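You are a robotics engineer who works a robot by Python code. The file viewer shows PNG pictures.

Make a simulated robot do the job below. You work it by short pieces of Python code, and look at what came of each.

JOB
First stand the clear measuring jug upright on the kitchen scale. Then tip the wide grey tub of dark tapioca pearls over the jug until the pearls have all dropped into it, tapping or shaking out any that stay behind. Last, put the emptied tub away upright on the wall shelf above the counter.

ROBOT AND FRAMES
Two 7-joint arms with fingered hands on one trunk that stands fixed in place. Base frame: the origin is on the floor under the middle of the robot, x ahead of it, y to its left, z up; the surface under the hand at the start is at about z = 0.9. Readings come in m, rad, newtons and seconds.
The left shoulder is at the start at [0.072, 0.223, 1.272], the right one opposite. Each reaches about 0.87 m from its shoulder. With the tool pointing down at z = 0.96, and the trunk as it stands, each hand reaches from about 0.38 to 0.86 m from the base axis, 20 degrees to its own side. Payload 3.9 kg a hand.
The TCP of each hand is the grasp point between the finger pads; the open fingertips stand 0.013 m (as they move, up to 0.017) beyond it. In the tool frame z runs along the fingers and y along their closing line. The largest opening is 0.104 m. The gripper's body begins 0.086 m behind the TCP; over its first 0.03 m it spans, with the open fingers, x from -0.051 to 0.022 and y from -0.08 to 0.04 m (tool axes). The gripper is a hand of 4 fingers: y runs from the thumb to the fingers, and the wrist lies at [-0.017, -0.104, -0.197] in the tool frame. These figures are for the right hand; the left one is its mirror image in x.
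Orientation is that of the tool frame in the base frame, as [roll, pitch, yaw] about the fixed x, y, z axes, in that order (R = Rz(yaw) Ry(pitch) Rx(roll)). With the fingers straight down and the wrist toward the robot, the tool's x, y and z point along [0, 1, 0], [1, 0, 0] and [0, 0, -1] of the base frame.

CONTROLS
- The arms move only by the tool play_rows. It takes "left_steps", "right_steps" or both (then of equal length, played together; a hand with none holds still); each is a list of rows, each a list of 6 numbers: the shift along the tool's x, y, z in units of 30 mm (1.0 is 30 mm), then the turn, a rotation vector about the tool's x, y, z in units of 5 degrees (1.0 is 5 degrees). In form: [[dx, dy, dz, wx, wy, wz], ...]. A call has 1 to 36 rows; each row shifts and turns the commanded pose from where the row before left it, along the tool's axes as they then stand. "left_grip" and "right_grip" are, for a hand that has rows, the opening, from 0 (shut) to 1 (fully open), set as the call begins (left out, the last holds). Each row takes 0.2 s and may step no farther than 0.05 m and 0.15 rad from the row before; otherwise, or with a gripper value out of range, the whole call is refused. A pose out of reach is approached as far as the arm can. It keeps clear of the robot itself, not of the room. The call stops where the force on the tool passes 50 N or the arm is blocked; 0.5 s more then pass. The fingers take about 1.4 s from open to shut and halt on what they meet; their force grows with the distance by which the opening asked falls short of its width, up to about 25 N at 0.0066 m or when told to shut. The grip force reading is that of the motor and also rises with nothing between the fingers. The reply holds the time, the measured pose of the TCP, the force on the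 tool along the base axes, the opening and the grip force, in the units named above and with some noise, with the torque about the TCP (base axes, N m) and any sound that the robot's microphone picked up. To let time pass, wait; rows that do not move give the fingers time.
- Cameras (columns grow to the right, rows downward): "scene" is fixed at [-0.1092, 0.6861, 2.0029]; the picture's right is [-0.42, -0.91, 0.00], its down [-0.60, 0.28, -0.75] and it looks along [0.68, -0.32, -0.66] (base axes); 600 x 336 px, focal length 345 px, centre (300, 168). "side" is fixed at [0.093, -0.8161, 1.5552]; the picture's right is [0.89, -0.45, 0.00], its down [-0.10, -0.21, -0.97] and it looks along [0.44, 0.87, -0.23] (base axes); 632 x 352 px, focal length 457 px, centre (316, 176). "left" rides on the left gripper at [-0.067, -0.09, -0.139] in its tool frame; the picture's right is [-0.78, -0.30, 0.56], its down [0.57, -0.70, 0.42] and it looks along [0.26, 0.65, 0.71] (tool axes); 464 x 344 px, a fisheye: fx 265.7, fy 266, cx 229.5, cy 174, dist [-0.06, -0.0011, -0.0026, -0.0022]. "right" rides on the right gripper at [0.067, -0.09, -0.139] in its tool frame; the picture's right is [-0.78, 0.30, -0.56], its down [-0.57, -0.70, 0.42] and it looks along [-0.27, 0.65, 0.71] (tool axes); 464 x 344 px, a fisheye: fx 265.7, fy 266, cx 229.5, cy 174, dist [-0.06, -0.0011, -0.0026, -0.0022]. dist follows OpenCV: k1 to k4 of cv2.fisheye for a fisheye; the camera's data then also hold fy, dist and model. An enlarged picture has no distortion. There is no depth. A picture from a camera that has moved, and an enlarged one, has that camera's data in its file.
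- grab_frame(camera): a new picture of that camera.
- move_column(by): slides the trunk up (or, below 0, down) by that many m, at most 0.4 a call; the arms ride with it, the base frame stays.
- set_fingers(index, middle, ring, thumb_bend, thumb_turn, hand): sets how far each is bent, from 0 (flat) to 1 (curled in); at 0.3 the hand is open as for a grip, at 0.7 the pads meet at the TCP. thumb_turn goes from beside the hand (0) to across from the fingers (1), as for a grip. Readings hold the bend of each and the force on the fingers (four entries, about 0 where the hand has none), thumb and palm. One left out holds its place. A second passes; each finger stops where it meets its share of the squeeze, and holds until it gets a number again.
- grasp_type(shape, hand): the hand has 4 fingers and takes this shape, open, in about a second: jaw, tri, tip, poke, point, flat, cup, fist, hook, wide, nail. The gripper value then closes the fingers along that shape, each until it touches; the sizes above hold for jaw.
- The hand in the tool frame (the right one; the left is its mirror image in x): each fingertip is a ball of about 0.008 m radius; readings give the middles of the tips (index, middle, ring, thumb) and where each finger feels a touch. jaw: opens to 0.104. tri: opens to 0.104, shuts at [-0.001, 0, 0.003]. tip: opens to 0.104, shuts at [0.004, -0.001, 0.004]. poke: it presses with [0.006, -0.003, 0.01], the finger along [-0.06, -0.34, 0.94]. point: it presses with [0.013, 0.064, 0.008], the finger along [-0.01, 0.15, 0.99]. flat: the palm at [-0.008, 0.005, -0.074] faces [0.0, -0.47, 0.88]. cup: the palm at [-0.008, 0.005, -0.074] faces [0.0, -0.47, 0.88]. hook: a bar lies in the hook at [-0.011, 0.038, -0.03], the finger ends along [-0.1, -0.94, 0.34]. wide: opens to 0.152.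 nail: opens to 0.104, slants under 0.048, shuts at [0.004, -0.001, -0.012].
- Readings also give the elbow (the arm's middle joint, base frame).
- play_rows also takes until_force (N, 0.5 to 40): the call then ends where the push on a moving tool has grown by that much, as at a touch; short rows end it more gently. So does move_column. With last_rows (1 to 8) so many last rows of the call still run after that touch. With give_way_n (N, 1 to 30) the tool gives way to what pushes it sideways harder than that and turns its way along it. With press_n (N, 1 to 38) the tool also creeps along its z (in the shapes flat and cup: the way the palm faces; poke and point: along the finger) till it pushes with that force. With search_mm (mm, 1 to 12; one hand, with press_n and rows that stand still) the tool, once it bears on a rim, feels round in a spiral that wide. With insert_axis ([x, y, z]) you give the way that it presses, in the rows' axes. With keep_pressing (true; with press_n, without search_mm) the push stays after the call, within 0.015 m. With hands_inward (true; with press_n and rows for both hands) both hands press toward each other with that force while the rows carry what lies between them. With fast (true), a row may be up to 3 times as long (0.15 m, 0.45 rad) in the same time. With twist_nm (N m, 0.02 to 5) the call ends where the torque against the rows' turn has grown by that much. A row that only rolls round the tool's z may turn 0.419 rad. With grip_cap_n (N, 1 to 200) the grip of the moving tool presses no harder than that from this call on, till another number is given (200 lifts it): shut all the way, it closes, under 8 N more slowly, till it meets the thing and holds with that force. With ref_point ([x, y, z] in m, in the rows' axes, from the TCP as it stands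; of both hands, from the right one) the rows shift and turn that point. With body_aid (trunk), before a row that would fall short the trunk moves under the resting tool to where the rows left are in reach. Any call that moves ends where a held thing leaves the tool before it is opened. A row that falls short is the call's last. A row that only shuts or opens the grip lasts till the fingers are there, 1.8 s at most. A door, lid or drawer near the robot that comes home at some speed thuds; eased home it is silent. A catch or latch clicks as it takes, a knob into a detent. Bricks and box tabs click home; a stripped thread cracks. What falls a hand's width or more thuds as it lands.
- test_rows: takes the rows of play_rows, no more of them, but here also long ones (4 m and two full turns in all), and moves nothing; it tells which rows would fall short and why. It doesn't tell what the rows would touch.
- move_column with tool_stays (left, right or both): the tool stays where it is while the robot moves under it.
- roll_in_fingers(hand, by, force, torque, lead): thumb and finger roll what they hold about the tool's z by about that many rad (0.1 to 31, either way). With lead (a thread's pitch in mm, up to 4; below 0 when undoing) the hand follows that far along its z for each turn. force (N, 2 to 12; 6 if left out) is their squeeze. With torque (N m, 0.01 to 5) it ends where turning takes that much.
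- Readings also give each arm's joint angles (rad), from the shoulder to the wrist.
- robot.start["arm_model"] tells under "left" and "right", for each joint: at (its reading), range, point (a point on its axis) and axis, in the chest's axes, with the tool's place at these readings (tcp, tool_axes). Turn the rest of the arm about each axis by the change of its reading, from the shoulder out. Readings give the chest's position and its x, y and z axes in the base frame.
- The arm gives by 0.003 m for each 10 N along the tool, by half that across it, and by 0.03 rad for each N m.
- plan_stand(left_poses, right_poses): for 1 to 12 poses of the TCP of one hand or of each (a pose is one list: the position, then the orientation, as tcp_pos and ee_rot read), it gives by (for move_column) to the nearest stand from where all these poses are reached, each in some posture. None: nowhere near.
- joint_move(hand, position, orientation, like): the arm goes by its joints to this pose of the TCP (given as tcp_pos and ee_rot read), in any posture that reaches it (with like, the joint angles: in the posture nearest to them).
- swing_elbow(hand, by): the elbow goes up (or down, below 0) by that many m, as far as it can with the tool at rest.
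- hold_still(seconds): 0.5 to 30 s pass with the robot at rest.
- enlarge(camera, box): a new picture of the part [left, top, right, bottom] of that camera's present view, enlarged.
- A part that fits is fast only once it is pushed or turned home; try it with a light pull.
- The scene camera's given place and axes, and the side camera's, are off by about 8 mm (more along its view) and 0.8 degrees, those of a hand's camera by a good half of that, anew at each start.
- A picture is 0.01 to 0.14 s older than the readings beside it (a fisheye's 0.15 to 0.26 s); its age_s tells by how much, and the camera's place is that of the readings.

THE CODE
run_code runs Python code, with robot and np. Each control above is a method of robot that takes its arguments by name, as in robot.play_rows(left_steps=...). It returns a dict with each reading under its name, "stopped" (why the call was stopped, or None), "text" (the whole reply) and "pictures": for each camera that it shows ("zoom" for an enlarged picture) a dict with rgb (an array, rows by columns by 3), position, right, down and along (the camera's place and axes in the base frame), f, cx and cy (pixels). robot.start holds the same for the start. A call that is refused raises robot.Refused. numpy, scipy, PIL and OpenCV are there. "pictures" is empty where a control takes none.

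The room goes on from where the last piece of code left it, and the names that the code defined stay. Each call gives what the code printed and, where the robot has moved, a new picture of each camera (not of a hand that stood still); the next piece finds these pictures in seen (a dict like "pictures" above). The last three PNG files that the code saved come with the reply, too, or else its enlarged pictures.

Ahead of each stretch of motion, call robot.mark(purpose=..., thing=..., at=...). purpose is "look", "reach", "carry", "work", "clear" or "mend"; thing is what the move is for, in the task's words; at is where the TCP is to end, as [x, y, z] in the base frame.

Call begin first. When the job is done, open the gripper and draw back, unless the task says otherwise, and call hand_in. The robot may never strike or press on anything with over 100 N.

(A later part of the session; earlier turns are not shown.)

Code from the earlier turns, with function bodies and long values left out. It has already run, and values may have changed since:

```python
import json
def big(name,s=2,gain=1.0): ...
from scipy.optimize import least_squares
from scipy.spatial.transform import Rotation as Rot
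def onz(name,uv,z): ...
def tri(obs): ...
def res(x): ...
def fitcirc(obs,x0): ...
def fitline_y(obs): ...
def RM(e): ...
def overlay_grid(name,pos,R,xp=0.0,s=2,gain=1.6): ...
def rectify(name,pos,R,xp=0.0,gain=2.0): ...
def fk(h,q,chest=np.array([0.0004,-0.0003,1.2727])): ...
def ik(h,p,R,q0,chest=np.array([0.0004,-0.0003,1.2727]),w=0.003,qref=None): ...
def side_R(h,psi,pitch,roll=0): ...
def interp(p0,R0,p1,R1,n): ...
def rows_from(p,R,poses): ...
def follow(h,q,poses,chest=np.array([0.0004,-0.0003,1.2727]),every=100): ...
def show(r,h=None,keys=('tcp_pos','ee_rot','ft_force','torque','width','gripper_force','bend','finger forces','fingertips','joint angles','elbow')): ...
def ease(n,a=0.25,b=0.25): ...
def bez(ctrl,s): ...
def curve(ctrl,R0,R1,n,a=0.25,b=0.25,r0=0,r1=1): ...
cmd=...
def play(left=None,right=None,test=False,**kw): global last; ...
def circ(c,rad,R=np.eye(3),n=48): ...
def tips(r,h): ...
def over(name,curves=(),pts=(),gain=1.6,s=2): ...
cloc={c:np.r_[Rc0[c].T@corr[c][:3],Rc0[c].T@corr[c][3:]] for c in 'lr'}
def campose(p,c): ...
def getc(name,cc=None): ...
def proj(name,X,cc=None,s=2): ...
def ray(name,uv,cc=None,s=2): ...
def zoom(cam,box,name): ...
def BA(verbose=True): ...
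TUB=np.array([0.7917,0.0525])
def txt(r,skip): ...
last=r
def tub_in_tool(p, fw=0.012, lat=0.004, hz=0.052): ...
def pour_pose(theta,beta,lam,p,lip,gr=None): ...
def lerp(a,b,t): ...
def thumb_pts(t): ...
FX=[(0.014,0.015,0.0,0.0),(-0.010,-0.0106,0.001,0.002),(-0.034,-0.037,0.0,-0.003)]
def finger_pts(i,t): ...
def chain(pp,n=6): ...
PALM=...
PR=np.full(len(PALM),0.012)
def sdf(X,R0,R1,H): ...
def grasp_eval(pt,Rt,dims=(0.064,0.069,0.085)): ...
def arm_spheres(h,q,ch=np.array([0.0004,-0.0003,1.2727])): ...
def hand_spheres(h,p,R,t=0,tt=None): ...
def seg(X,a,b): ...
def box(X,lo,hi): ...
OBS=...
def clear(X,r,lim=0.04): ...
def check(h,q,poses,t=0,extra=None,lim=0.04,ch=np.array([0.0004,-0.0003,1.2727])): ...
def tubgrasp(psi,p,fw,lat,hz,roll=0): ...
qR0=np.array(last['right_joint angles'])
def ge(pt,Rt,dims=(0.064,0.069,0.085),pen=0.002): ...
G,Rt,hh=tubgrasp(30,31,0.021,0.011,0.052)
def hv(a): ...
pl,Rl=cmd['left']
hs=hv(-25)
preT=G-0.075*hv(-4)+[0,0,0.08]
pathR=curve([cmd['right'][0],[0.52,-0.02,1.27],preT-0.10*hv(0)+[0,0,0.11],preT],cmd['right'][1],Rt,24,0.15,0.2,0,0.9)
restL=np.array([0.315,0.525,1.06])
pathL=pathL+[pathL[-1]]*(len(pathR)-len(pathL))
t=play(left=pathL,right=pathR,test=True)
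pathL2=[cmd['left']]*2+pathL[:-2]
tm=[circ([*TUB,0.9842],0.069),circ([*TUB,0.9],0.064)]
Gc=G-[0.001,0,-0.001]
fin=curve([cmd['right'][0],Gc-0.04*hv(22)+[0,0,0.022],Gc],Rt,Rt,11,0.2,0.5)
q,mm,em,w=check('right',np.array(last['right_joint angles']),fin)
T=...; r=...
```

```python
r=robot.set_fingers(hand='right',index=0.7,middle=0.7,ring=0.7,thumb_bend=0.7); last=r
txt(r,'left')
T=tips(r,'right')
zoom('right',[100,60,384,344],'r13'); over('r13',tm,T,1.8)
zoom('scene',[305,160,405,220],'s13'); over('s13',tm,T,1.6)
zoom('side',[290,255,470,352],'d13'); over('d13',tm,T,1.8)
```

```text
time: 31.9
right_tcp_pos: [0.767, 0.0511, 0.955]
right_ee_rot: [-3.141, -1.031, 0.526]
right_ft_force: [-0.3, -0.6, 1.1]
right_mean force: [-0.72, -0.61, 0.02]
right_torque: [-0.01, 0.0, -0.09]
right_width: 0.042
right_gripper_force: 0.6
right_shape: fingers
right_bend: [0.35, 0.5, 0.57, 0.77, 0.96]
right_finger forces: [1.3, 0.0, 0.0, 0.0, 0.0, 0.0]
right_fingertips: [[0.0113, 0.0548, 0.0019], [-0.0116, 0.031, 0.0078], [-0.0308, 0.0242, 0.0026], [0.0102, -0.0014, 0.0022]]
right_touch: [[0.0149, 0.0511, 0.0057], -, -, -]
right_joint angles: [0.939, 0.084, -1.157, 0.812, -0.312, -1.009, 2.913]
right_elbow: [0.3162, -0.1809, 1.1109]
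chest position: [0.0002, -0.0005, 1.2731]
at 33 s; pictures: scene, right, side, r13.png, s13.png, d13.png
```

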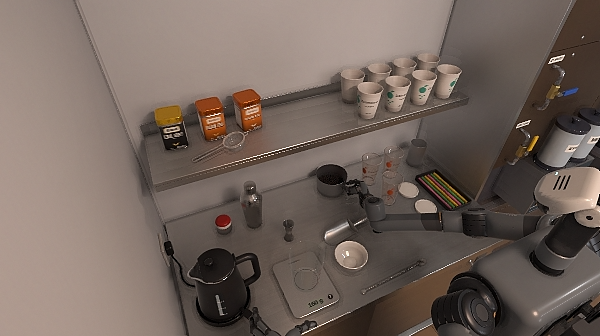

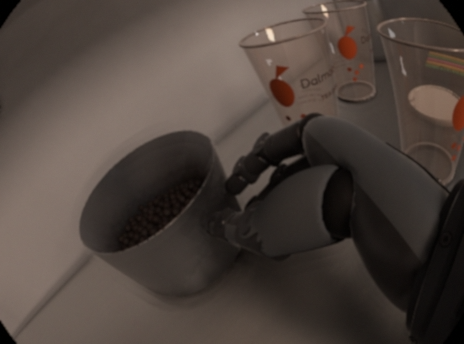

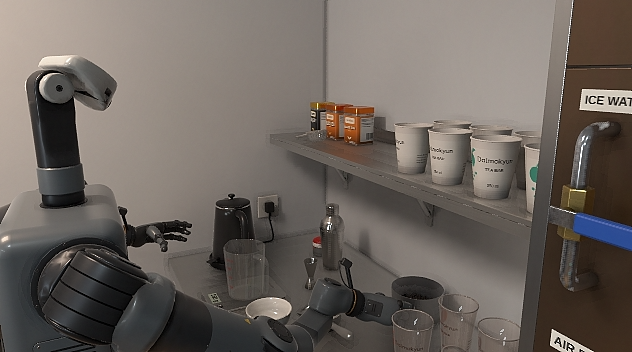

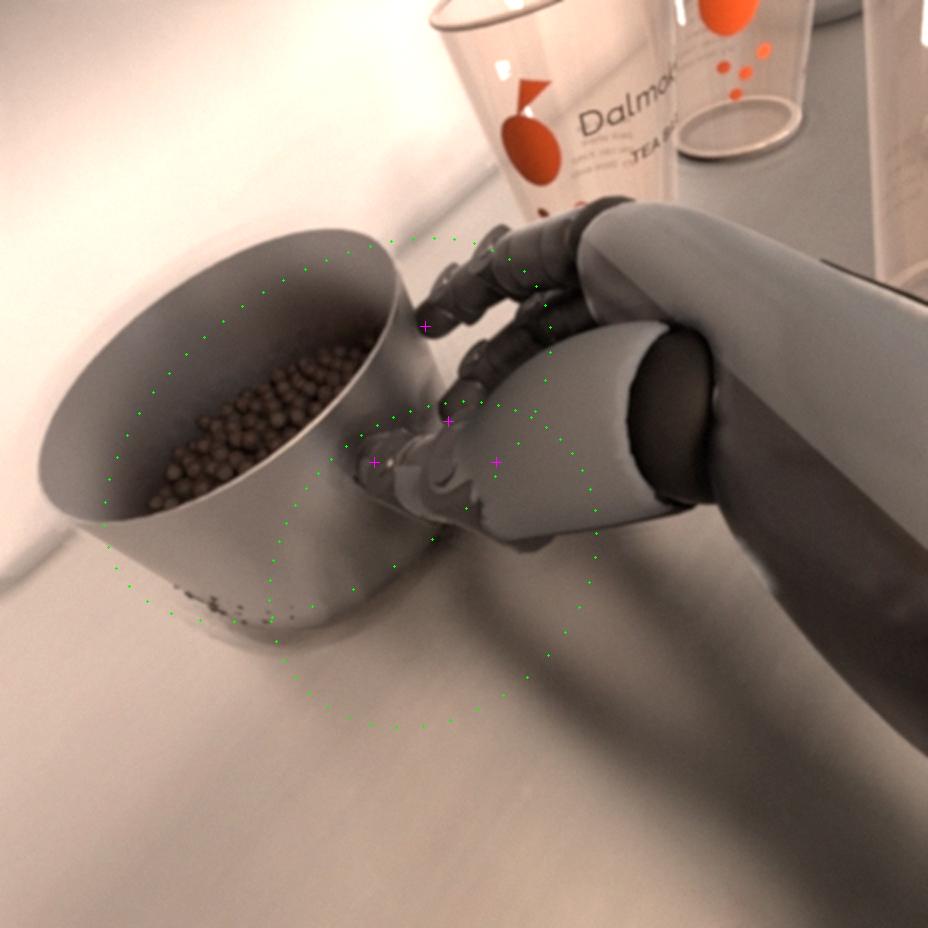

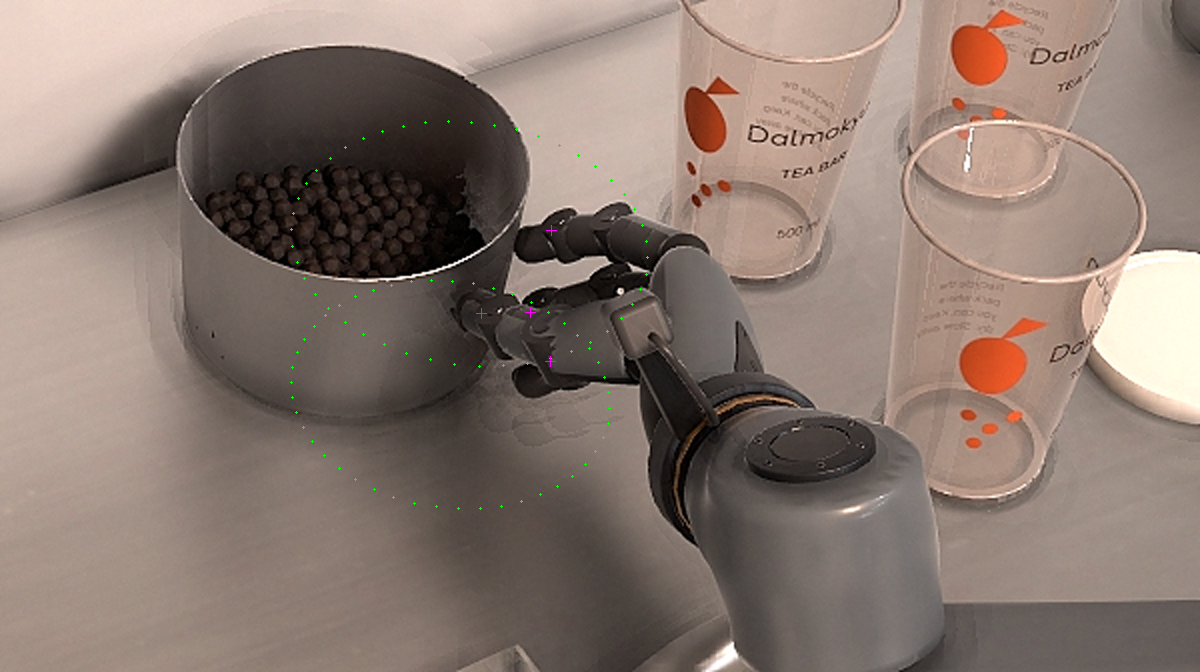

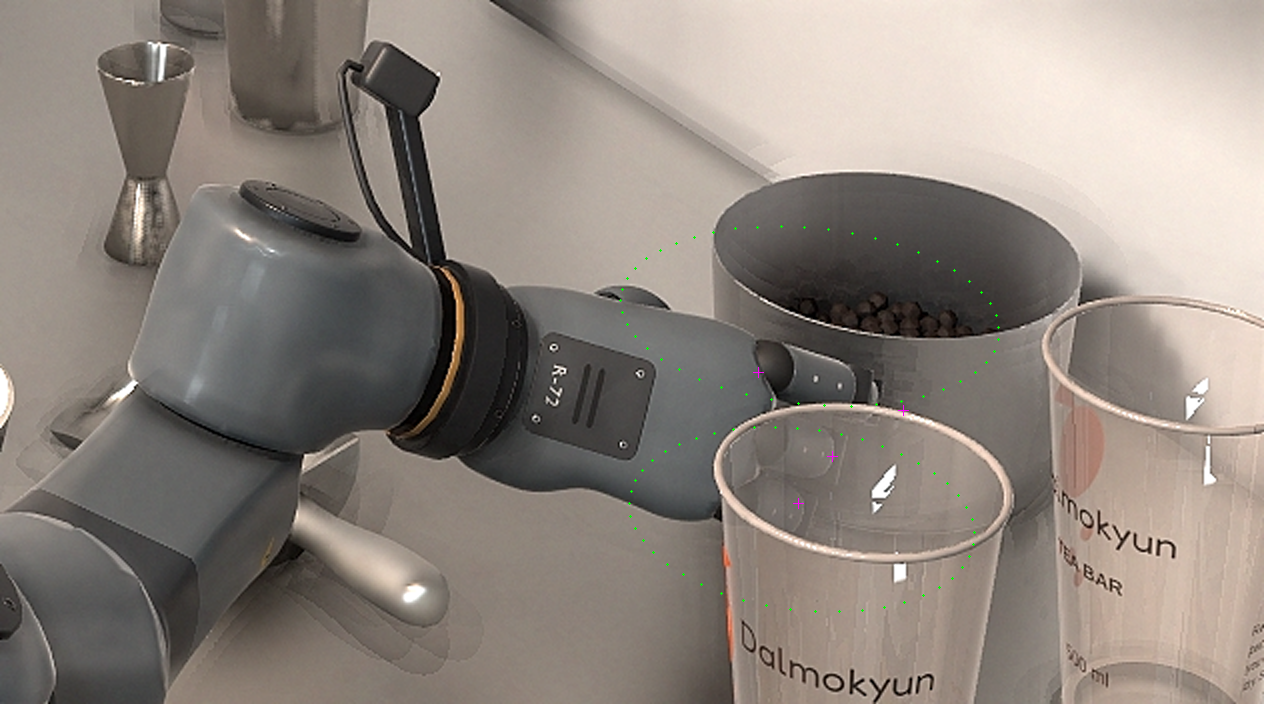

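```python
r=robot.grab_frame(camera='right'); print(r.keys()); txt(r,'left')
zoom('scene',[305,155,385,210],'s14'); over('s14',[],[],1.8)
zoom('right',[60,100,340,330],'r14'); over('r14',[],[],2.0)
zoom('side',[330,265,460,340],'d14'); over('d14',[],[],2.0)
```

```text
dict_keys(['stopped', 'text', 'taken', 'pictures'])
taken
at 33 s; pictures: s14.png, r14.png, d14.png
```

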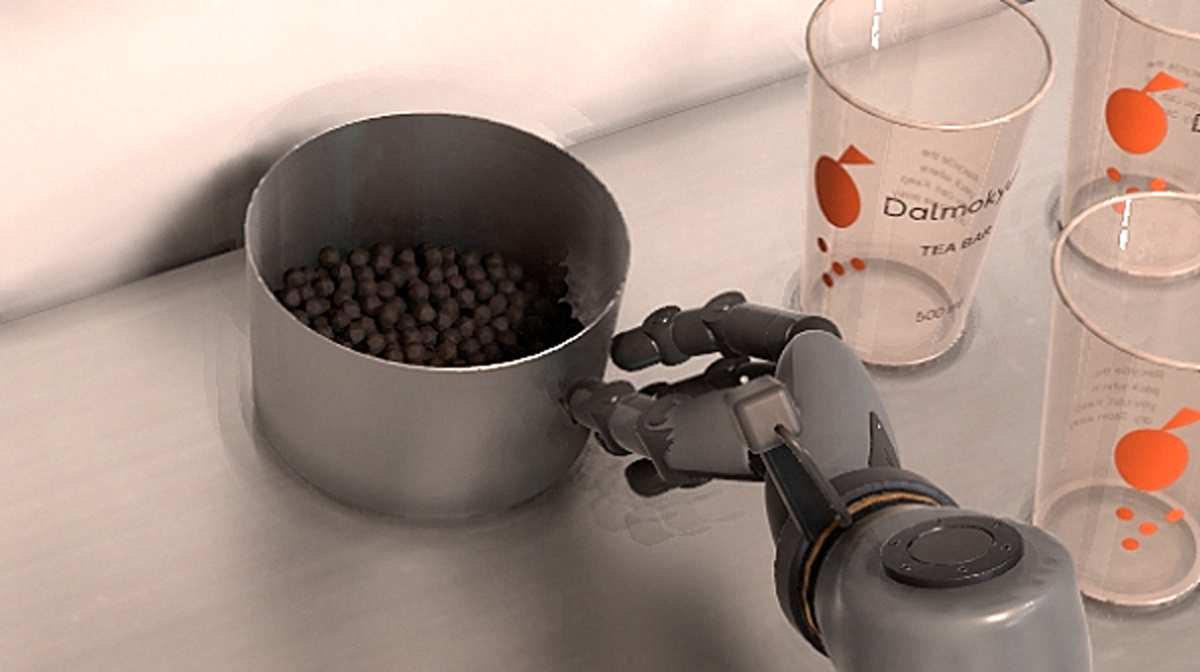

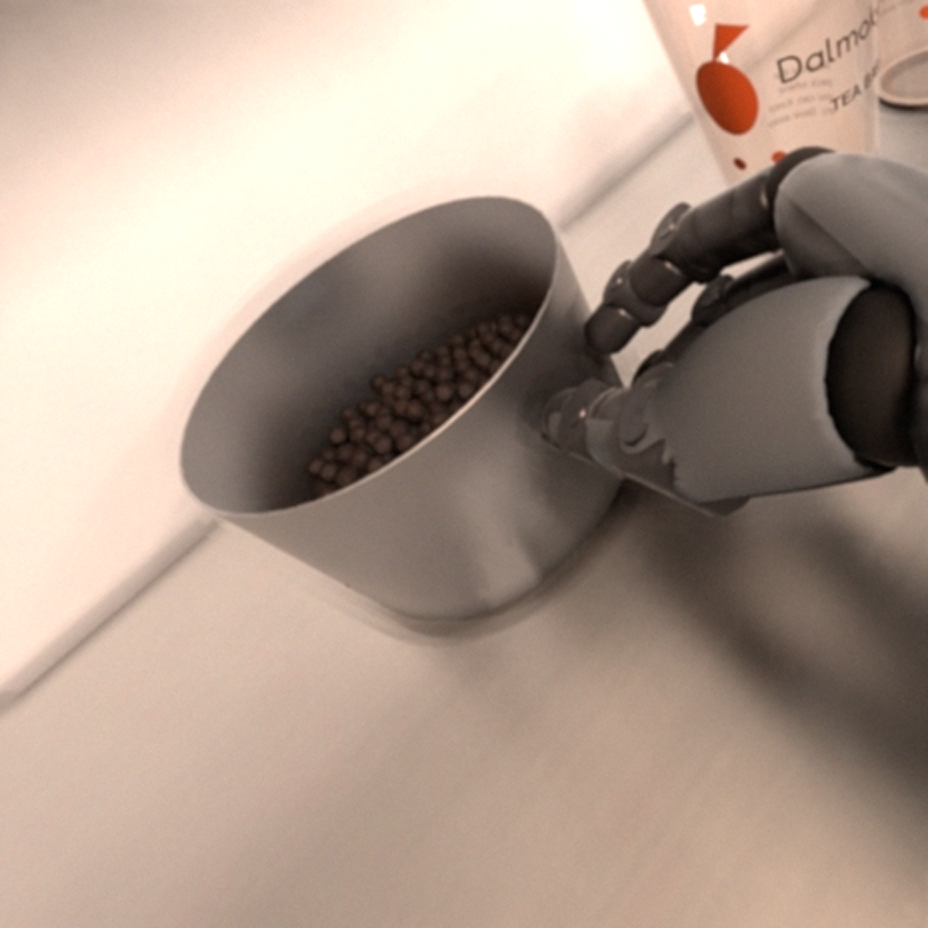

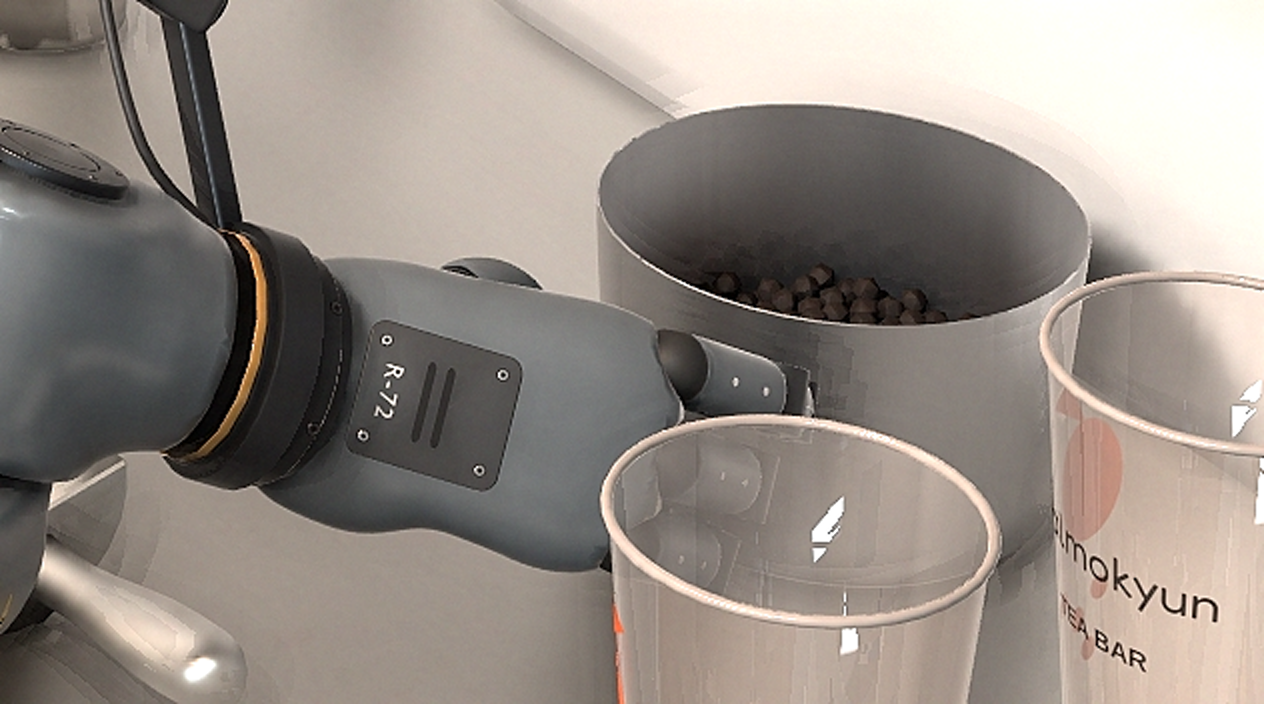

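```python
c2,e=fitcirc({'s14':[(244,232),(631,245),(430,112),(455,368),(300,140),(560,140),(320,338),(570,342)],'d14':[(597,193),(1092,238),(815,104),(868,324),(680,118),(1000,138),(700,287),(1020,303)]},[0.85,0.08,0.984,0.069]); print(c2,e)
RO={'r11':([(630,400),(797,254),(868,315),(700,465),(700,293),(790,432)],TUB),'r12':([(111,505),(445,229),(571,320),(235,617),(250,300),(400,573)],TUB+[0.0003,0.0003]),
    'r14':([(181,460),(495,196),(558,245),(255,514),(300,285),(450,420),(520,340)],c2[:2])}
TR=[('r11',(862,184),np.array([0.6946,0.0574,1.0308])+RM([3.139,-1.029,0.529])@[0.0148,0.0818,-0.0159]),('r11',(906,221),np.array([0.6946,0.0574,1.0308])+RM([3.139,-1.029,0.529])@[-0.0105,0.0841,-0.0131])]
c0=cloc['r'].copy()
def rr_(x):
    cloc['r']=x; out=list(x[:3]/0.003)+list((x[3:]-c0[3:])/0.006)
    for n,(pts,c) in RO.items():
        for uv in pts: out.append((np.hypot(*(onz(n,uv,0.9842)[:2]-c))-0.069)/0.0012)
    for n,uv,X in TR: out+=list((proj(n,X)-uv)/3)
    return out
s=least_squares(rr_,c0); cloc['r']=s.x; print(c0,s.x,np.round(s.fun[6:],1))
pm,Rm=np.array(last['right_tcp_pos']),RM(last['right_ee_rot'])
for n,o in {'thMCP':{'s14':(657,435),'r14':(655,447)},'thIP':{'s14':(607,410),'r14':(582,422)},'ixtip':{'s14':(630,352),'r14':(606,331)},'ixDIP':{'s14':(668,337),'r14':(636,292)},'ixPIP':{'s14':(730,322),'r14':(682,245)}}.items():
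    X=tri(o); print(n,Rm.T@(X-pm),[np.round(proj(v,X)-uv) for v,uv in o.items()])
print('pearl top', tri({'s14':(330,257),'r14':(378,382)}), tri({'d14':(821,275),'s14':(330,257)}))
```

```text
[0.8523 0.0767 0.985  0.0699] 0.002689907556876245
[ 0.0018 -0.0025 -0.0005  0.0042  0.0008  0.0082] [-0.0013 -0.0008  0.0025  0.0094 -0.0048  0.0111] [ 0.5 -0.1  0.2 -0.5 -2.  -1.4  1.   0.3  0.7  0.3  0.9  1.3  0.   1.7  1.3 -0.4 -0.7  0.5 -0.2  1.9 -0.3  1.  -0.6]
thMCP [ 0.0107 -0.0232 -0.0401] [array([1., 1.]), array([-2., -2.])]
thIP [ 0.0139 -0.01   -0.0113] [array([ 0., -2.]), array([1., 2.])]
ixtip [0.009  0.0344 0.0076] [array([ 1., -2.]), array([0., 2.])]
ixDIP [ 0.0103  0.0417 -0.0063] [array([ 3., -3.]), array([-1.,  4.])]
ixPIP [ 0.0126  0.0453 -0.0309] [array([-1., -0.]), array([ 1., -1.])]
pearl top [0.9107 0.0874 0.9299] [0.8757 0.105  0.9525]
at 33 s; pictures: none, as the robot has not moved
```

```python
TUB=np.array([0.8522,0.0767])
_tp,_fp=thumb_pts,finger_pts
def thumb_pts(t):
    if t<=1: return _tp(t)
    s=t-1; b=4*s*(1-s)
    return [((0.014,-0.029,-0.088),0.014),(lerp((0.008,-0.046,-0.049),(0.010,-0.027,-0.042),s),0.0105),(lerp((0.005,-0.056,-0.018),(0.009,-0.017,-0.013),s)+[0,0,0.002*b],0.008),(lerp((0,-0.060,0.001),(0.005,-0.009,0.003),s)+[0,0,0.0035*b],0.008)]
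FS=[(0.007,0.004),(-0.011,0.004),(-0.030,0.0)]
def finger_pts(i,t):
    if t<=1: return _fp(i,t)
    k,tx,dy,dz=FX[i]; sx,sz=FS[i]; s=t-1; b=4*s*(1-s); tx=(0.012,-0.011,-0.035)[i]
    return [((k,0.030,-0.076),0.009),(lerp((k,0.055,-0.039+dz),(k,0.036,-0.027+dz),s)+[0,0,0.002*b],0.008),(lerp((tx,0.060,-0.013+dz),(sx,0.022,-0.005+dz),s)+[0,0,0.003*b],0.008),(lerp((tx,0.059,0.003+dz),(sx,0.008,sz),s)+[0,0,0.004*b],0.008)]
def wall_d(X):
    rho=np.hypot(X[:,0],X[:,1]); z=np.clip(X[:,2],0,0.085); Rz=0.064+0.005*z/0.085
    return np.hypot(rho-Rz,X[:,2]-z), np.sign(rho-Rz)
def rim_grasp(p,D,tt,roll):
    # right hand; returns pose in the tub frame (x = heading of tool z)
    R=side_R('right',0,p,roll); X,r=chain(thumb_pts(tt),12); tip=X[-1]
    def pose(a):
        rad=0.064+0.005*(0.085-D)/0.085-0.008
        return np.array([rad*np.sin(a),-rad*np.cos(a),0.085-D])-R@tip
    for a in np.radians(np.arange(80,-20,-0.5)):
        pt=pose(a); Xw=X@R.T+pt; d,sg=wall_d(Xw); m=np.arange(len(X))<28
        if (d-r)[m].min()<=0: break
    ts=[];cs=[]
    for i in range(3):
        for t in np.arange(1,2.8,0.02):
            Xf,rf=chain(finger_pts(i,t)); df=wall_d(Xf@R.T+pt)[0]-rf
            if df.min()<=0: break
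        ts.append(t); cs.append((int(df.argmin()),round(float((Xf@R.T+pt)[df.argmin()][2]),3)))
    palm=(wall_d(PALM@R.T+pt)[0]-PR).min()
    return pt,R,dict(a=round(np.degrees(a)),ts=np.round(ts,2),cs=cs,palm=round(palm,4),thc=int((d-r)[m].argmin()),wrist=np.round(pt+R@[-0.017,-0.104,-0.197],3))
for p in (35,42,50):
    for D in (0.022,0.03):
        for tt in (1.6,1.75):
            for roll in (-15,0,15):
                pt,R_,info=rim_grasp(p,D,tt,roll); print(p,D,tt,roll,np.round(pt,3),info)
```

```text
35 0.022 1.6 -15 [ 0.001 -0.089  0.07 ] {'a': 2, 'ts': array([2.4 , 2.52, 2.76]), 'cs': [(17, 0.074), (17, 0.063), (17, 0.055)], 'palm': np.float64(0.0377), 'thc': 15, 'wrist': array([-0.185,  0.007,  0.148])}
35 0.022 1.6 0 [-0.003 -0.089  0.064] {'a': 3, 'ts': array([2.42, 2.46, 2.56]), 'cs': [(17, 0.071), (17, 0.059), (17, 0.049)], 'palm': np.float64(0.0361), 'thc': 16, 'wrist': array([-0.174,  0.015,  0.163])}
35 0.022 1.6 15 [-0.006 -0.087  0.058] {'a': 4, 'ts': array([2.42, 2.38, 2.38]), 'cs': [(17, 0.067), (17, 0.054), (17, 0.043)], 'palm': np.float64(0.0328), 'thc': 17, 'wrist': array([-0.161,  0.018,  0.179])}
35 0.022 1.75 -15 [-0.004 -0.082  0.068] {'a': -1, 'ts': array([2.24, 2.38, 2.62]), 'cs': [(17, 0.072), (17, 0.059), (17, 0.051)], 'palm': np.float64(0.0378), 'thc': 13, 'wrist': array([-0.19 ,  0.014,  0.145])}
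35 0.022 1.75 0 [-0.01  -0.081  0.063] {'a': -4, 'ts': array([2.28, 2.34, 2.46]), 'cs': [(17, 0.068), (17, 0.056), (17, 0.046)], 'palm': np.float64(0.0387), 'thc': 15, 'wrist': array([-0.181,  0.023,  0.162])}
35 0.022 1.75 15 [-0.013 -0.08   0.058] {'a': -4, 'ts': array([2.28, 2.26, 2.28]), 'cs': [(17, 0.065), (17, 0.052), (17, 0.04)], 'palm': np.float64(0.0374), 'thc': 17, 'wrist': array([-0.169,  0.025,  0.18 ])}
35 0.03 1.6 -15 [ 0.01  -0.087  0.062] {'a': 12, 'ts': array([2.38, 2.48, 2.62]), 'cs': [(17, 0.066), (17, 0.054), (17, 0.045)], 'palm': np.float64(0.0257), 'thc': 9, 'wrist': array([-0.176,  0.009,  0.14 ])}
35 0.03 1.6 0 [ 0.006 -0.087  0.056] {'a': 12, 'ts': array([2.4 , 2.42, 2.48]), 'cs': [(17, 0.062), (17, 0.05), (17, 0.04)], 'palm': np.float64(0.0244), 'thc': 10, 'wrist': array([-0.166,  0.017,  0.155])}
35 0.03 1.6 15 [ 0.002 -0.085  0.05 ] {'a': 12, 'ts': array([2.4 , 2.34, 2.3 ]), 'cs': [(17, 0.059), (17, 0.045), (17, 0.032)], 'palm': np.float64(0.0215), 'thc': 10, 'wrist': array([-0.153,  0.019,  0.171])}
35 0.03 1.75 -15 [ 0.006 -0.081  0.06 ] {'a': 8, 'ts': array([2.24, 2.34, 2.5 ]), 'cs': [(17, 0.064), (17, 0.051), (17, 0.041)], 'palm': np.float64(0.0253), 'thc': 8, 'wrist': array([-0.181,  0.015,  0.137])}
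35 0.03 1.75 0 [-0.    -0.081  0.055] {'a': 6, 'ts': array([2.26, 2.3 , 2.36]), 'cs': [(17, 0.06), (17, 0.047), (17, 0.036)], 'palm': np.float64(0.0263), 'thc': 9, 'wrist': array([-0.171,  0.023,  0.154])}
35 0.03 1.75 15 [-0.004 -0.079  0.05 ] {'a': 5, 'ts': array([2.28, 2.22, 2.2 ]), 'cs': [(17, 0.057), (17, 0.043), (17, 0.03)], 'palm': np.float64(0.0258), 'thc': 10, 'wrist': array([-0.16 ,  0.026,  0.172])}
42 0.022 1.6 -15 [-0.006 -0.089  0.07 ] {'a': -5, 'ts': array([2.4 , 2.56, 2.78]), 'cs': [(17, 0.074), (17, 0.065), (17, 0.06)], 'palm': np.float64(0.046), 'thc': 18, 'wrist': array([-0.182,  0.007,  0.17 ])}
42 0.022 1.6 0 [-0.01  -0.089  0.064] {'a': -4, 'ts': array([2.44, 2.5 , 2.68]), 'cs': [(17, 0.072), (17, 0.062), (17, 0.057)], 'palm': np.float64(0.044), 'thc': 18, 'wrist': array([-0.168,  0.015,  0.184])}
42 0.022 1.6 15 [-0.013 -0.087  0.059] {'a': -2, 'ts': array([2.44, 2.42, 2.46]), 'cs': [(17, 0.069), (17, 0.058), (17, 0.049)], 'palm': np.float64(0.0401), 'thc': 19, 'wrist': array([-0.152,  0.018,  0.199])}
42 0.022 1.75 -15 [-0.012 -0.081  0.068] {'a': -10, 'ts': array([2.24, 2.42, 2.78]), 'cs': [(17, 0.072), (17, 0.061), (17, 0.058)], 'palm': np.float64(0.0468), 'thc': 16, 'wrist': array([-0.188,  0.015,  0.168])}
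42 0.022 1.75 0 [-0.018 -0.08   0.064] {'a': -11, 'ts': array([2.28, 2.38, 2.58]), 'cs': [(17, 0.069), (17, 0.059), (17, 0.053)], 'palm': np.float64(0.0469), 'thc': 18, 'wrist': array([-0.175,  0.024,  0.183])}
42 0.022 1.75 15 [-0.021 -0.079  0.06 ] {'a': -10, 'ts': array([2.3 , 2.3 , 2.38]), 'cs': [(17, 0.066), (17, 0.055), (17, 0.047)], 'palm': np.float64(0.0452), 'thc': 18, 'wrist': array([-0.16 ,  0.026,  0.199])}
42 0.03 1.6 -15 [ 0.002 -0.088  0.062] {'a': 3, 'ts': array([2.4 , 2.52, 2.76]), 'cs': [(17, 0.066), (17, 0.057), (17, 0.052)], 'palm': np.float64(0.0349), 'thc': 13, 'wrist': array([-0.173,  0.008,  0.162])}
42 0.03 1.6 0 [-0.003 -0.089  0.056] {'a': 4, 'ts': array([2.42, 2.46, 2.58]), 'cs': [(17, 0.064), (17, 0.053), (17, 0.046)], 'palm': np.float64(0.0332), 'thc': 14, 'wrist': array([-0.16 ,  0.015,  0.176])}
42 0.03 1.6 15 [-0.005 -0.087  0.051] {'a': 6, 'ts': array([2.42, 2.38, 2.38]), 'cs': [(17, 0.06), (17, 0.048), (17, 0.039)], 'palm': np.float64(0.0297), 'thc': 15, 'wrist': array([-0.145,  0.018,  0.191])}
42 0.03 1.75 -15 [-0.004 -0.081  0.06 ] {'a': -2, 'ts': array([2.24, 2.38, 2.64]), 'cs': [(17, 0.064), (17, 0.053), (17, 0.047)], 'palm': np.float64(0.0357), 'thc': 11, 'wrist': array([-0.179,  0.015,  0.16 ])}
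42 0.03 1.75 0 [-0.01  -0.081  0.056] {'a': -4, 'ts': array([2.28, 2.34, 2.48]), 'cs': [(17, 0.061), (17, 0.05), (17, 0.043)], 'palm': np.float64(0.036), 'thc': 13, 'wrist': array([-0.168,  0.023,  0.175])}
42 0.03 1.75 15 [-0.014 -0.079  0.052] {'a': -4, 'ts': array([2.28, 2.26, 2.3 ]), 'cs': [(17, 0.058), (17, 0.046), (17, 0.037)], 'palm': np.float64(0.0347), 'thc': 14, 'wrist': array([-0.153,  0.026,  0.191])}
50 0.022 1.6 -15 [-0.013 -0.087  0.07 ] {'a': -13, 'ts': array([2.4 , 2.62, 2.78]), 'cs': [(17, 0.075), (17, 0.069), (17, 0.066)], 'palm': np.float64(0.0544), 'thc': 19, 'wrist': array([-0.173,  0.009,  0.193])}
50 0.022 1.6 0 [-0.018 -0.088  0.065] {'a': -12, 'ts': array([2.44, 2.54, 2.78]), 'cs': [(17, 0.073), (17, 0.066), (17, 0.066)], 'palm': np.float64(0.0526), 'thc': 20, 'wrist': array([-0.158,  0.016,  0.205])}
50 0.022 1.6 15 [-0.02  -0.087  0.061] {'a': -8, 'ts': array([2.44, 2.46, 2.56]), 'cs': [(17, 0.07), (17, 0.062), (17, 0.058)], 'palm': np.float64(0.0486), 'thc': 20, 'wrist': array([-0.139,  0.018,  0.218])}
50 0.022 1.75 -15 [-0.021 -0.079  0.068] {'a': -18, 'ts': array([2.22, 2.48, 2.78]), 'cs': [(17, 0.071), (17, 0.065), (17, 0.064)], 'palm': np.float64(0.0547), 'thc': 18, 'wrist': array([-0.181,  0.017,  0.191])}
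50 0.022 1.75 0 [-0.026 -0.078  0.065] {'a': -20, 'ts': array([2.28, 2.42, 2.78]), 'cs': [(17, 0.069), (17, 0.062), (17, 0.065)], 'palm': np.float64(0.0542), 'thc': 19, 'wrist': array([-0.166,  0.026,  0.204])}
50 0.022 1.75 15 [-0.03  -0.076  0.061] {'a': -20, 'ts': array([2.3 , 2.34, 2.52]), 'cs': [(17, 0.067), (17, 0.058), (17, 0.057)], 'palm': np.float64(0.0524), 'thc': 20, 'wrist': array([-0.149,  0.029,  0.219])}
50 0.03 1.6 -15 [-0.006 -0.088  0.062] {'a': -6, 'ts': array([2.4 , 2.56, 2.78]), 'cs': [(17, 0.067), (17, 0.06), (17, 0.058)], 'palm': np.float64(0.0439), 'thc': 16, 'wrist': array([-0.165,  0.008,  0.185])}
50 0.03 1.6 0 [-0.01  -0.088  0.057] {'a': -4, 'ts': array([2.42, 2.5 , 2.68]), 'cs': [(17, 0.064), (17, 0.057), (17, 0.054)], 'palm': np.float64(0.0416), 'thc': 16, 'wrist': array([-0.15 ,  0.016,  0.197])}
50 0.03 1.6 15 [-0.013 -0.087  0.053] {'a': -2, 'ts': array([2.44, 2.42, 2.48]), 'cs': [(17, 0.062), (17, 0.052), (17, 0.047)], 'palm': np.float64(0.038), 'thc': 17, 'wrist': array([-0.132,  0.018,  0.21 ])}
50 0.03 1.75 -15 [-0.013 -0.08   0.06 ] {'a': -11, 'ts': array([2.24, 2.44, 2.78]), 'cs': [(17, 0.064), (17, 0.056), (17, 0.056)], 'palm': np.float64(0.0449), 'thc': 15, 'wrist': array([-0.173,  0.016,  0.183])}
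50 0.03 1.75 0 [-0.019 -0.079  0.057] {'a': -13, 'ts': array([2.28, 2.38, 2.64]), 'cs': [(17, 0.061), (17, 0.053), (17, 0.052)], 'palm': np.float64(0.0453), 'thc': 15, 'wrist': array([-0.159,  0.025,  0.196])}
50 0.03 1.75 15 [-0.023 -0.078  0.053] {'a': -12, 'ts': array([2.3 , 2.32, 2.42]), 'cs': [(17, 0.059), (17, 0.05), (17, 0.045)], 'palm': np.float64(0.0434), 'thc': 16, 'wrist': array([-0.142,  0.027,  0.211])}
at 33 s; pictures: none, as the robot has not moved
```

```python
t=robot.test_rows(right_steps=[[0,0,0,0,0,0]]); print(t['text'])
import re
Tb=np.array(json.loads(re.search(r'\[\[.*\]\]',t['text']).group(0))); print((Tb-cmd['right'][0])@cmd['right'][1], (Tb-pm)@Rm)
M=np.diag([1,-1,1]); MX=np.diag([-1,1,1])
def for_hand(h,pt,R):
    return (pt,R) if h=='right' else (M@pt,M@R@MX)
def Rz(a): return Rot.from_euler('z',a,degrees=True).as_matrix()
OBS['tub']=lambda X:wall_d(X-[*TUB,0.9])[0]
for p,D in ((35,0.03),(45,0.035)):
  pt,R_,info=rim_grasp(p,D,1.65,5)
  for h,psis,q0 in (('left',(-10,-25,-40),[0.51,0.21,-0.11,1.03,-0.61,-0.35,2.29]),('right',(35,50,65),[1.0,0.12,-1.27,0.83,-0.2,-1.0,2.9])):
    a,b=for_hand(h,pt,R_)
    for psi in psis:
        for dz in (0,-0.1,-0.2):
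            ch=np.array([0,0,1.2727+dz])
            q,mm,em,w=check(h,np.array(q0),[(np.r_[TUB,0.9]+Rz(psi)@a,Rz(psi)@b)],t=1.3,ch=ch,lim=0.03); w.pop('h:tub',0)
            print(p,h,psi,dz,np.round(q,2),mm,em,w)
```

```text
every row is in reach
right fingertips at the last pose, as now bent (base frame): [[0.788, 0.031, 0.959], [0.769, 0.044, 0.942], [0.758, 0.037, 0.927], [0.772, 0.056, 0.961]]
[[ 0.0092  0.0283  0.0037]
 [-0.0105  0.0075  0.0039]
 [-0.03    0.0081  0.0005]
 [ 0.0102 -0.0014  0.0015]] [[ 0.0076  0.0279  0.0048]
 [-0.0121  0.0071  0.0051]
 [-0.0317  0.0077  0.0016]
 [ 0.0086 -0.0017  0.0027]]
35 left -10 0 [ 1.21  0.08 -1.67  0.22  0.54 -0.81  2.97] 0.03 0.0129 {'a:scoop': 0.03, 'h:counter': 0.011}
35 left -10 -0.1 [ 1.15 -0.   -0.21  0.38 -0.65 -0.96  2.56] 0.35 0.0002 {'h:counter': 0.011}
35 left -10 -0.2 [ 1.21  0.01 -0.11  0.59 -0.6  -1.13  2.33] 0.42 0.0001 {'a:scoopH': 0.021, 'a:scoop': 0.003, 'a:counter': 0.028, 'a:bowl': -0.024, 'h:counter': 0.011}
35 left -25 0 [ 1.26  0.16 -2.14  0.27  0.88 -0.5   2.97] 0.03 0.0119 {'a:scoop': 0.026, 'h:counter': 0.011, 'h:back': 0.023}
35 left -25 -0.1 [ 1.14  0.05 -0.17  0.41 -0.52 -0.72  2.28] 0.38 0.0001 {'a:scoop': 0.029, 'a:bowl': 0.029, 'h:counter': 0.011, 'h:back': 0.023}
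35 left -25 -0.2 [ 1.19  0.07 -0.09  0.63 -0.41 -0.93  2.06] 0.47 0.0001 {'a:scoopH': 0.026, 'a:scoop': 0.004, 'a:counter': 0.026, 'a:bowl': -0.029, 'h:counter': 0.011, 'h:back': 0.023}
35 left -40 0 [ 1.28  0.19 -2.47  0.26  1.07 -0.18  2.97] 0.03 0.0245 {'h:counter': 0.011, 'h:back': -0.004}
35 left -40 -0.1 [ 1.26  0.16 -0.71  0.25  0.23 -0.44  2.04] 0.21 0.002 {'h:counter': 0.011, 'h:back': -0.004}
35 left -40 -0.2 [ 1.27  0.13 -0.09  0.5  -0.09 -0.73  1.71] 0.47 0.0001 {'a:scoop': 0.019, 'a:bowl': -0.005, 'h:counter': 0.011, 'h:back': -0.004}
35 right 35 0 [ 1.36 -0.04 -2.54  0.27  1.25 -0.44  2.97] 0.03 0.0489 {'a:cupA': 0.013, 'h:cupB': -0.012, 'h:counter': 0.011, 'h:back': 0.004}
35 right 35 -0.1 [ 1.54 -0.01 -2.49  0.36  1.42 -0.5   2.82] 0.07 0.0215 {'a:cupA': 0.024, 'h:cupB': -0.012, 'h:counter': 0.011, 'h:back': 0.004}
35 right 35 -0.2 [ 1.65  0.06 -2.09  0.36  1.32 -0.65  2.54] 0.32 0.0096 {'a:cupA': 0.028, 'h:cupB': -0.012, 'h:counter': 0.011, 'h:back': 0.004}
35 right 50 0 [ 1.36  0.02 -2.54  0.28  1.1  -0.2   2.97] 0.03 0.0628 {'a:cupA': -0.018, 'h:cupB': 0.0, 'h:counter': 0.011, 'h:back': -0.019}
35 right 50 -0.1 [ 1.53  0.05 -2.49  0.35  1.47 -0.24  2.62] 0.08 0.0344 {'a:cupA': -0.002, 'a:cupB': 0.019, 'h:cupB': 0.0, 'h:counter': 0.011, 'h:back': -0.019}
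35 right 50 -0.2 [ 1.63  0.12 -2.02  0.36  1.45 -0.42  2.21] 0.33 0.0217 {'a:cupA': -0.001, 'a:cupB': 0.013, 'h:cupB': 0.0, 'h:counter': 0.011, 'h:back': -0.019}
35 right 65 0 [ 1.36  0.04 -2.41  0.28  1.45 -0.02  2.36] 0.16 0.0837 {'a:cupA': -0.016, 'a:cupB': 0.028, 'h:cupB': 0.008, 'h:counter': 0.011, 'h:back': -0.034}
35 right 65 -0.1 [ 1.48  0.11 -1.99  0.36  1.52 -0.17  1.95] 0.33 0.0559 {'a:cupA': -0.01, 'a:cupB': 0.006, 'h:cupB': 0.008, 'h:counter': 0.011, 'h:back': -0.034}
35 right 65 -0.2 [ 1.58  0.16 -1.62  0.37  1.52 -0.36  1.64] 0.33 0.0432 {'a:cupA': -0.017, 'a:cupB': -0.002, 'h:cupB': 0.008, 'h:counter': 0.011, 'h:back': -0.034}
45 left -10 0 [ 1.36  0.11 -2.23  0.35  1.25 -0.84  2.84] 0.16 0.0127 {'h:counter': 0.011}
45 left -10 -0.1 [ 1.31 -0.01 -0.28  0.19 -0.43 -1.01  2.42] 0.15 0.0007 {'h:counter': 0.011}
45 left -10 -0.2 [ 1.34  0.02 -0.1   0.43 -0.49 -1.21  2.21] 0.39 0.0001 {'a:scoop': 0.03, 'a:bowl': 0.009, 'h:counter': 0.011}
45 left -25 0 [ 1.34  0.16 -2.27  0.35  1.25 -0.58  2.69] 0.3 0.0134 {'h:counter': 0.011, 'h:back': 0.03}
45 left -25 -0.1 [ 1.28  0.04 -0.21  0.23 -0.36 -0.8   2.14] 0.19 0.0005 {'h:counter': 0.011, 'h:back': 0.03}
45 left -25 -0.2 [ 1.32  0.07 -0.07  0.47 -0.35 -1.03  1.93] 0.43 0.0001 {'a:bowl': 0.006, 'h:counter': 0.011, 'h:back': 0.03}
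45 left -40 0 [ 1.35  0.2  -2.36  0.35  1.38 -0.32  2.49] 0.2 0.0246 {'h:counter': 0.011, 'h:back': 0.002}
45 left -40 -0.1 [ 1.35  0.25 -1.32  0.32  0.83 -0.59  1.99] 0.29 0.0042 {'h:counter': 0.011, 'h:back': 0.002}
45 left -40 -0.2 [ 1.43  0.14 -0.24  0.26  0.06 -0.79  1.65] 0.23 0.0008 {'h:counter': 0.011, 'h:back': 0.002}
45 right 35 0 [ 1.43 -0.04 -2.54  0.36  1.45 -0.52  2.74] 0.03 0.0497 {'a:cupA': 0.02, 'h:cupB': -0.015, 'h:counter': 0.011, 'h:back': 0.01}
45 right 35 -0.1 [ 1.56  0.01 -2.27  0.36  1.46 -0.64  2.49] 0.3 0.0274 {'h:cupB': -0.015, 'h:counter': 0.011, 'h:back': 0.01}
45 right 35 -0.2 [ 1.69  0.07 -2.03  0.36  1.44 -0.78  2.3 ] 0.33 0.0186 {'h:cupB': -0.015, 'h:counter': 0.011, 'h:back': 0.01}
45 right 50 0 [ 1.42  0.01 -2.54  0.35  1.45 -0.29  2.57] 0.03 0.0622 {'a:cupA': 0.005, 'h:cupB': -0.002, 'h:counter': 0.011, 'h:back': -0.014}
45 right 50 -0.1 [ 1.54  0.07 -2.18  0.36  1.49 -0.44  2.21] 0.33 0.0388 {'a:cupA': 0.018, 'a:cupB': 0.025, 'h:cupB': -0.002, 'h:counter': 0.011, 'h:back': -0.014}
45 right 50 -0.2 [ 1.66  0.12 -1.91  0.36  1.49 -0.59  1.99] 0.33 0.0291 {'a:cupA': 0.016, 'a:cupB': 0.019, 'h:cupB': -0.002, 'h:counter': 0.011, 'h:back': -0.014}
45 right 65 0 [ 1.42  0.05 -2.39  0.36  1.52 -0.14  2.2 ] 0.18 0.0812 {'a:cupA': -0.0, 'h:cupB': 0.008, 'h:counter': 0.011, 'h:back': -0.031}
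45 right 65 -0.1 [ 1.51  0.11 -1.88  0.36  1.52 -0.34  1.74] 0.33 0.058 {'a:cupA': 0.01, 'a:cupB': 0.013, 'h:cupB': 0.008, 'h:counter': 0.011, 'h:back': -0.031}
45 right 65 -0.2 [ 1.62  0.16 -1.65  0.37  1.53 -0.5   1.56] 0.33 0.0479 {'a:cupA': 0.003, 'a:cupB': 0.004, 'h:cupB': 0.008, 'h:counter': 0.011, 'h:back': -0.031}
at 33 s; pictures: scene, side
```

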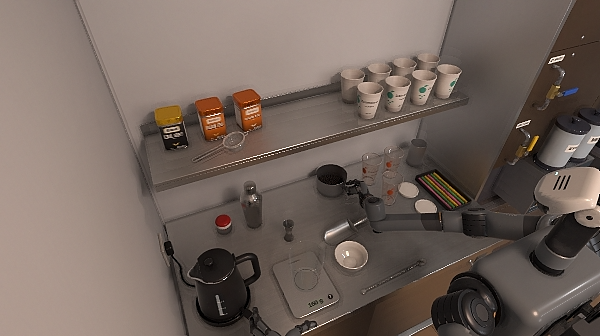

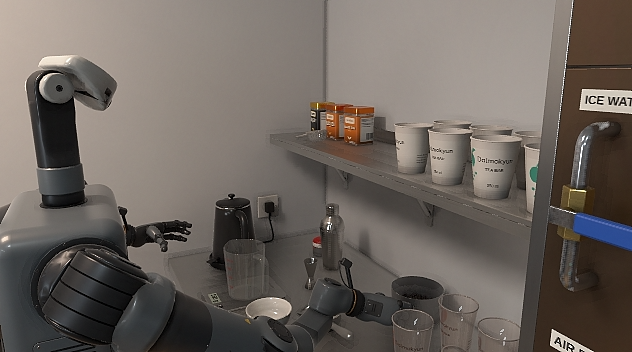

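```python
JC=np.array([0.47,0.39]); JZ=1.065
TUBPTS=np.vstack([circ([0,0,z],0.064+0.005*z/0.085,n=25) for z in (0,0.03,0.06,0.085)])
def tub_world(theta,beta,lam,lip):
    b=np.radians(beta); ax=np.array([-np.sin(b),np.cos(b),0])
    Rw=Rot.from_rotvec(ax*np.radians(theta)).as_matrix()@Rz(beta-lam)
    l=np.radians(lam); return lip-Rw@np.array([0.069*np.cos(l),0.069*np.sin(l),0.085]),Rw
def lip_at(th,beta,back=0.02): return np.r_[JC,JZ]-back*hv(beta)+[0,0,0.014+0.085*max(0,np.cos(np.radians(th)))]
OBS.pop('tub',None)
pt,R_,info=rim_grasp(38,0.032,1.65,5); print(pt,info)
a,b=for_hand('left',pt,R_); ext=(TUBPTS-a)@b
for dz in (0,-0.12):
  ch=np.array([0,0,1.2727+dz])
  for lam in (45,65,85):
    for beta in (-40,-60,-80,-100):
        q=np.array([-0.3,0.6,0.0,2.2,0.0,-0.7,2.0]); ps=[]
        for th in range(20,131,10):
            o,Rw=tub_world(th,beta,-lam,lip_at(th,beta)); ps.append((o+Rw@a,Rw@b))
        q1=ik('left',*ps[0],q,ch)[0]
        q2,mm,em,w=check('left',q1,ps,t=1.8,extra=ext,ch=ch,lim=0.04)
        print(dz,lam,beta,np.round(q1,1),np.round(q2,1),mm,em,w)
```

```text
[ 0.0005 -0.085   0.052 ] {'a': 8, 'ts': array([2.36, 2.36, 2.4 ]), 'cs': [(17, 0.059), (17, 0.047), (17, 0.036)], 'palm': np.float64(0.0258), 'thc': 10, 'wrist': array([-0.16 ,  0.02 ,  0.167])}
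0 45 -40 [-0.3  0.7  0.4  2.5 -0.1 -1.8  1.7] [ 0.5  0.8 -0.6  1.6 -1.  -1.9  0.4] 0.03 0.0001 {'o:jug': 0.013, 'a:jug': 0.016, 'a:jugH': 0.022}
0 45 -60 [-0.5  0.9  0.6  2.4  0.4 -1.3  1.7] [ 0.7  1.2 -1.1  2.  -0.7 -2.   0.7] 0.03 0.0001 {'h:kettle': 0.023, 'o:jug': 0.013, 'o:kettle': 0.03}
0 45 -80 [-0.4  1.   0.6  2.2  0.7 -1.   1.4] [ 0.4  1.3 -0.9  2.2 -0.8 -1.6  0.8] 0.18 0.0001 {'h:kettle': -0.012, 'o:jug': 0.013, 'o:kettle': -0.007}
0 45 -100 [-0.2  1.1  0.5  1.9  1.1 -1.   0.9] [-0.2  1.  -0.2  2.3 -1.1 -1.   0.8] 0.19 0.0 {'h:kettle': 0.015, 'o:jug': 0.013, 'o:kettle': 0.004}
0 65 -40 [-0.2  0.7  0.2  2.5 -0.5 -2.   1.9] [ 0.4  0.8 -0.6  1.7 -1.3 -1.8  0.6] 0.03 0.0 {'o:jug': 0.013, 'a:jug': 0.022, 'a:jugH': 0.017, 'h:jugH': 0.029}
0 65 -60 [-0.4  0.8  0.4  2.4 -0.1 -1.6  1.9] [ 0.5  1.2 -0.9  2.  -1.1 -1.8  0.9] 0.08 0.0 {'o:jug': 0.013, 'o:kettle': 0.03, 'h:jugH': 0.027}
0 65 -80 [-0.4  0.9  0.5  2.3  0.2 -1.2  1.7] [ 0.1  1.3 -0.6  2.1 -1.2 -1.5  1.1] 0.18 0.0 {'h:kettle': 0.001, 'o:jug': 0.013, 'o:kettle': -0.004}
0 65 -100 [-0.4  1.1  0.5  2.1  0.6 -0.8  1.5] [-0.4  1.  -0.   2.2 -1.7 -0.8  1.5] 0.25 0.0 {'h:kettle': -0.008, 'o:jug': 0.013, 'o:kettle': 0.003}
0 85 -40 [ 0.   0.3  0.2  2.3 -1.1 -2.   1.8] [ 0.2  0.8 -0.5  1.8 -1.7 -1.6  0.8] 0.03 0.0 {'o:jug': 0.013, 'a:jug': 0.027, 'a:jugH': 0.007, 'h:jugH': 0.009, 'a:bowl': 0.038}
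0 85 -60 [-0.2  0.6  0.2  2.4 -0.5 -1.8  2. ] [ 0.2  1.2 -0.7  2.  -1.5 -1.6  1.1] 0.11 0.0 {'o:jug': 0.013, 'o:kettle': 0.03, 'a:jug': 0.035, 'h:jugH': 0.014}
0 85 -80 [-0.3  0.7  0.4  2.3 -0.2 -1.4  1.9] [-0.1  1.2 -0.4  2.1 -1.6 -1.4  1.5] 0.19 0.0 {'h:kettle': 0.02, 'o:jug': 0.013, 'o:kettle': -0.006, 'a:jug': 0.04, 'h:jugH': 0.04}
0 85 -100 [-0.4  0.9  0.4  2.2  0.1 -1.   1.8] [-0.5  1.   0.   2.1 -2.1 -1.   2.1] 0.29 0.0 {'h:kettle': -0.012, 'o:jug': 0.013, 'o:kettle': 0.004}
-0.12 45 -40 [-0.2  1.1  0.7  2.5  0.5 -2.   1.9] [-0.9  2.5  0.7  1.9  0.5 -2.   1.1] 0.03 0.0283 {'o:jug': 0.013}
-0.12 45 -60 [-0.2  1.1  0.8  2.3  0.6 -1.6  1.5] [-0.8  2.5  0.6  2.1  0.3 -1.9  1.3] 0.03 0.0 {'h:kettle': 0.023, 'o:jug': 0.013, 'o:kettle': 0.03}
-0.12 45 -80 [-0.1  1.1  0.7  2.1  0.9 -1.4  1.3] [-0.6  2.4  0.3  2.3 -0.  -1.7  1.3] 0.16 0.0 {'h:kettle': -0.012, 'o:jug': 0.013, 'o:kettle': -0.007}
-0.12 45 -100 [ 0.1  1.2  0.6  1.9  1.2 -1.3  0.9] [-0.1  1.5 -0.1  2.4 -0.6 -1.1  0.8] 0.08 0.0 {'h:kettle': 0.015, 'o:jug': 0.013, 'o:kettle': 0.004}
-0.12 65 -40 [ 0.5  0.4  0.4  2.3 -0.9 -2.   1.1] [ 0.5  0.9 -0.5  1.9 -1.2 -1.7  0.3] 0.03 0.0 {'a:counter': 0.011, 'o:jug': 0.013, 'a:jug': 0.013, 'a:jugH': 0.006, 'h:jugH': 0.029}
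-0.12 65 -60 [-0.1  1.   0.6  2.4  0.2 -1.8  1.8] [-0.7  2.5  0.3  2.2  0.  -2.   1.5] 0.03 0.006 {'o:jug': 0.013, 'o:kettle': 0.03, 'h:jugH': 0.027}
-0.12 65 -80 [-0.2  1.1  0.7  2.2  0.5 -1.5  1.6] [-0.6  2.2  0.2  2.3 -0.5 -1.7  1.4] 0.14 0.0 {'h:kettle': 0.001, 'o:jug': 0.013, 'o:kettle': -0.004}
-0.12 65 -100 [-0.1  1.2  0.7  2.1  0.8 -1.2  1.3] [-0.4  1.2  0.2  2.4 -1.2 -0.8  1.2] 0.13 0.0 {'h:kettle': -0.008, 'o:jug': 0.013, 'o:kettle': 0.003}
-0.12 85 -40 [ 0.5  0.3  0.3  2.3 -1.2 -2.   1.3] [ 0.3  0.8 -0.4  1.9 -1.5 -1.4  0.6] 0.03 0.0 {'a:counter': 0.01, 'o:jug': 0.013, 'a:jug': 0.024, 'a:jugH': 0.008, 'h:jugH': 0.009, 'a:bowl': 0.03}
-0.12 85 -60 [ 0.3  0.6  0.4  2.3 -0.6 -2.   1.5] [ 0.3  1.3 -0.5  2.2 -1.2 -1.5  0.9] 0.03 0.0 {'o:jug': 0.013, 'o:kettle': 0.03, 'a:jug': 0.033, 'h:jugH': 0.014, 'a:jugH': 0.039}
-0.12 85 -80 [-0.1  1.   0.5  2.3  0.1 -1.7  1.8] [-0.1  1.7 -0.3  2.3 -1.2 -1.5  1.4] 0.15 0.0001 {'h:kettle': 0.02, 'o:jug': 0.013, 'o:kettle': -0.006, 'a:jug': 0.039, 'h:jugH': 0.04}
-0.12 85 -100 [-0.2  1.1  0.6  2.2  0.4 -1.3  1.7] [-0.5  1.2  0.3  2.3 -1.7 -0.9  1.9] 0.2 0.0 {'h:kettle': -0.012, 'o:jug': 0.013, 'o:kettle': 0.004}
at 33 s; pictures: none, as the robot has not moved
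```

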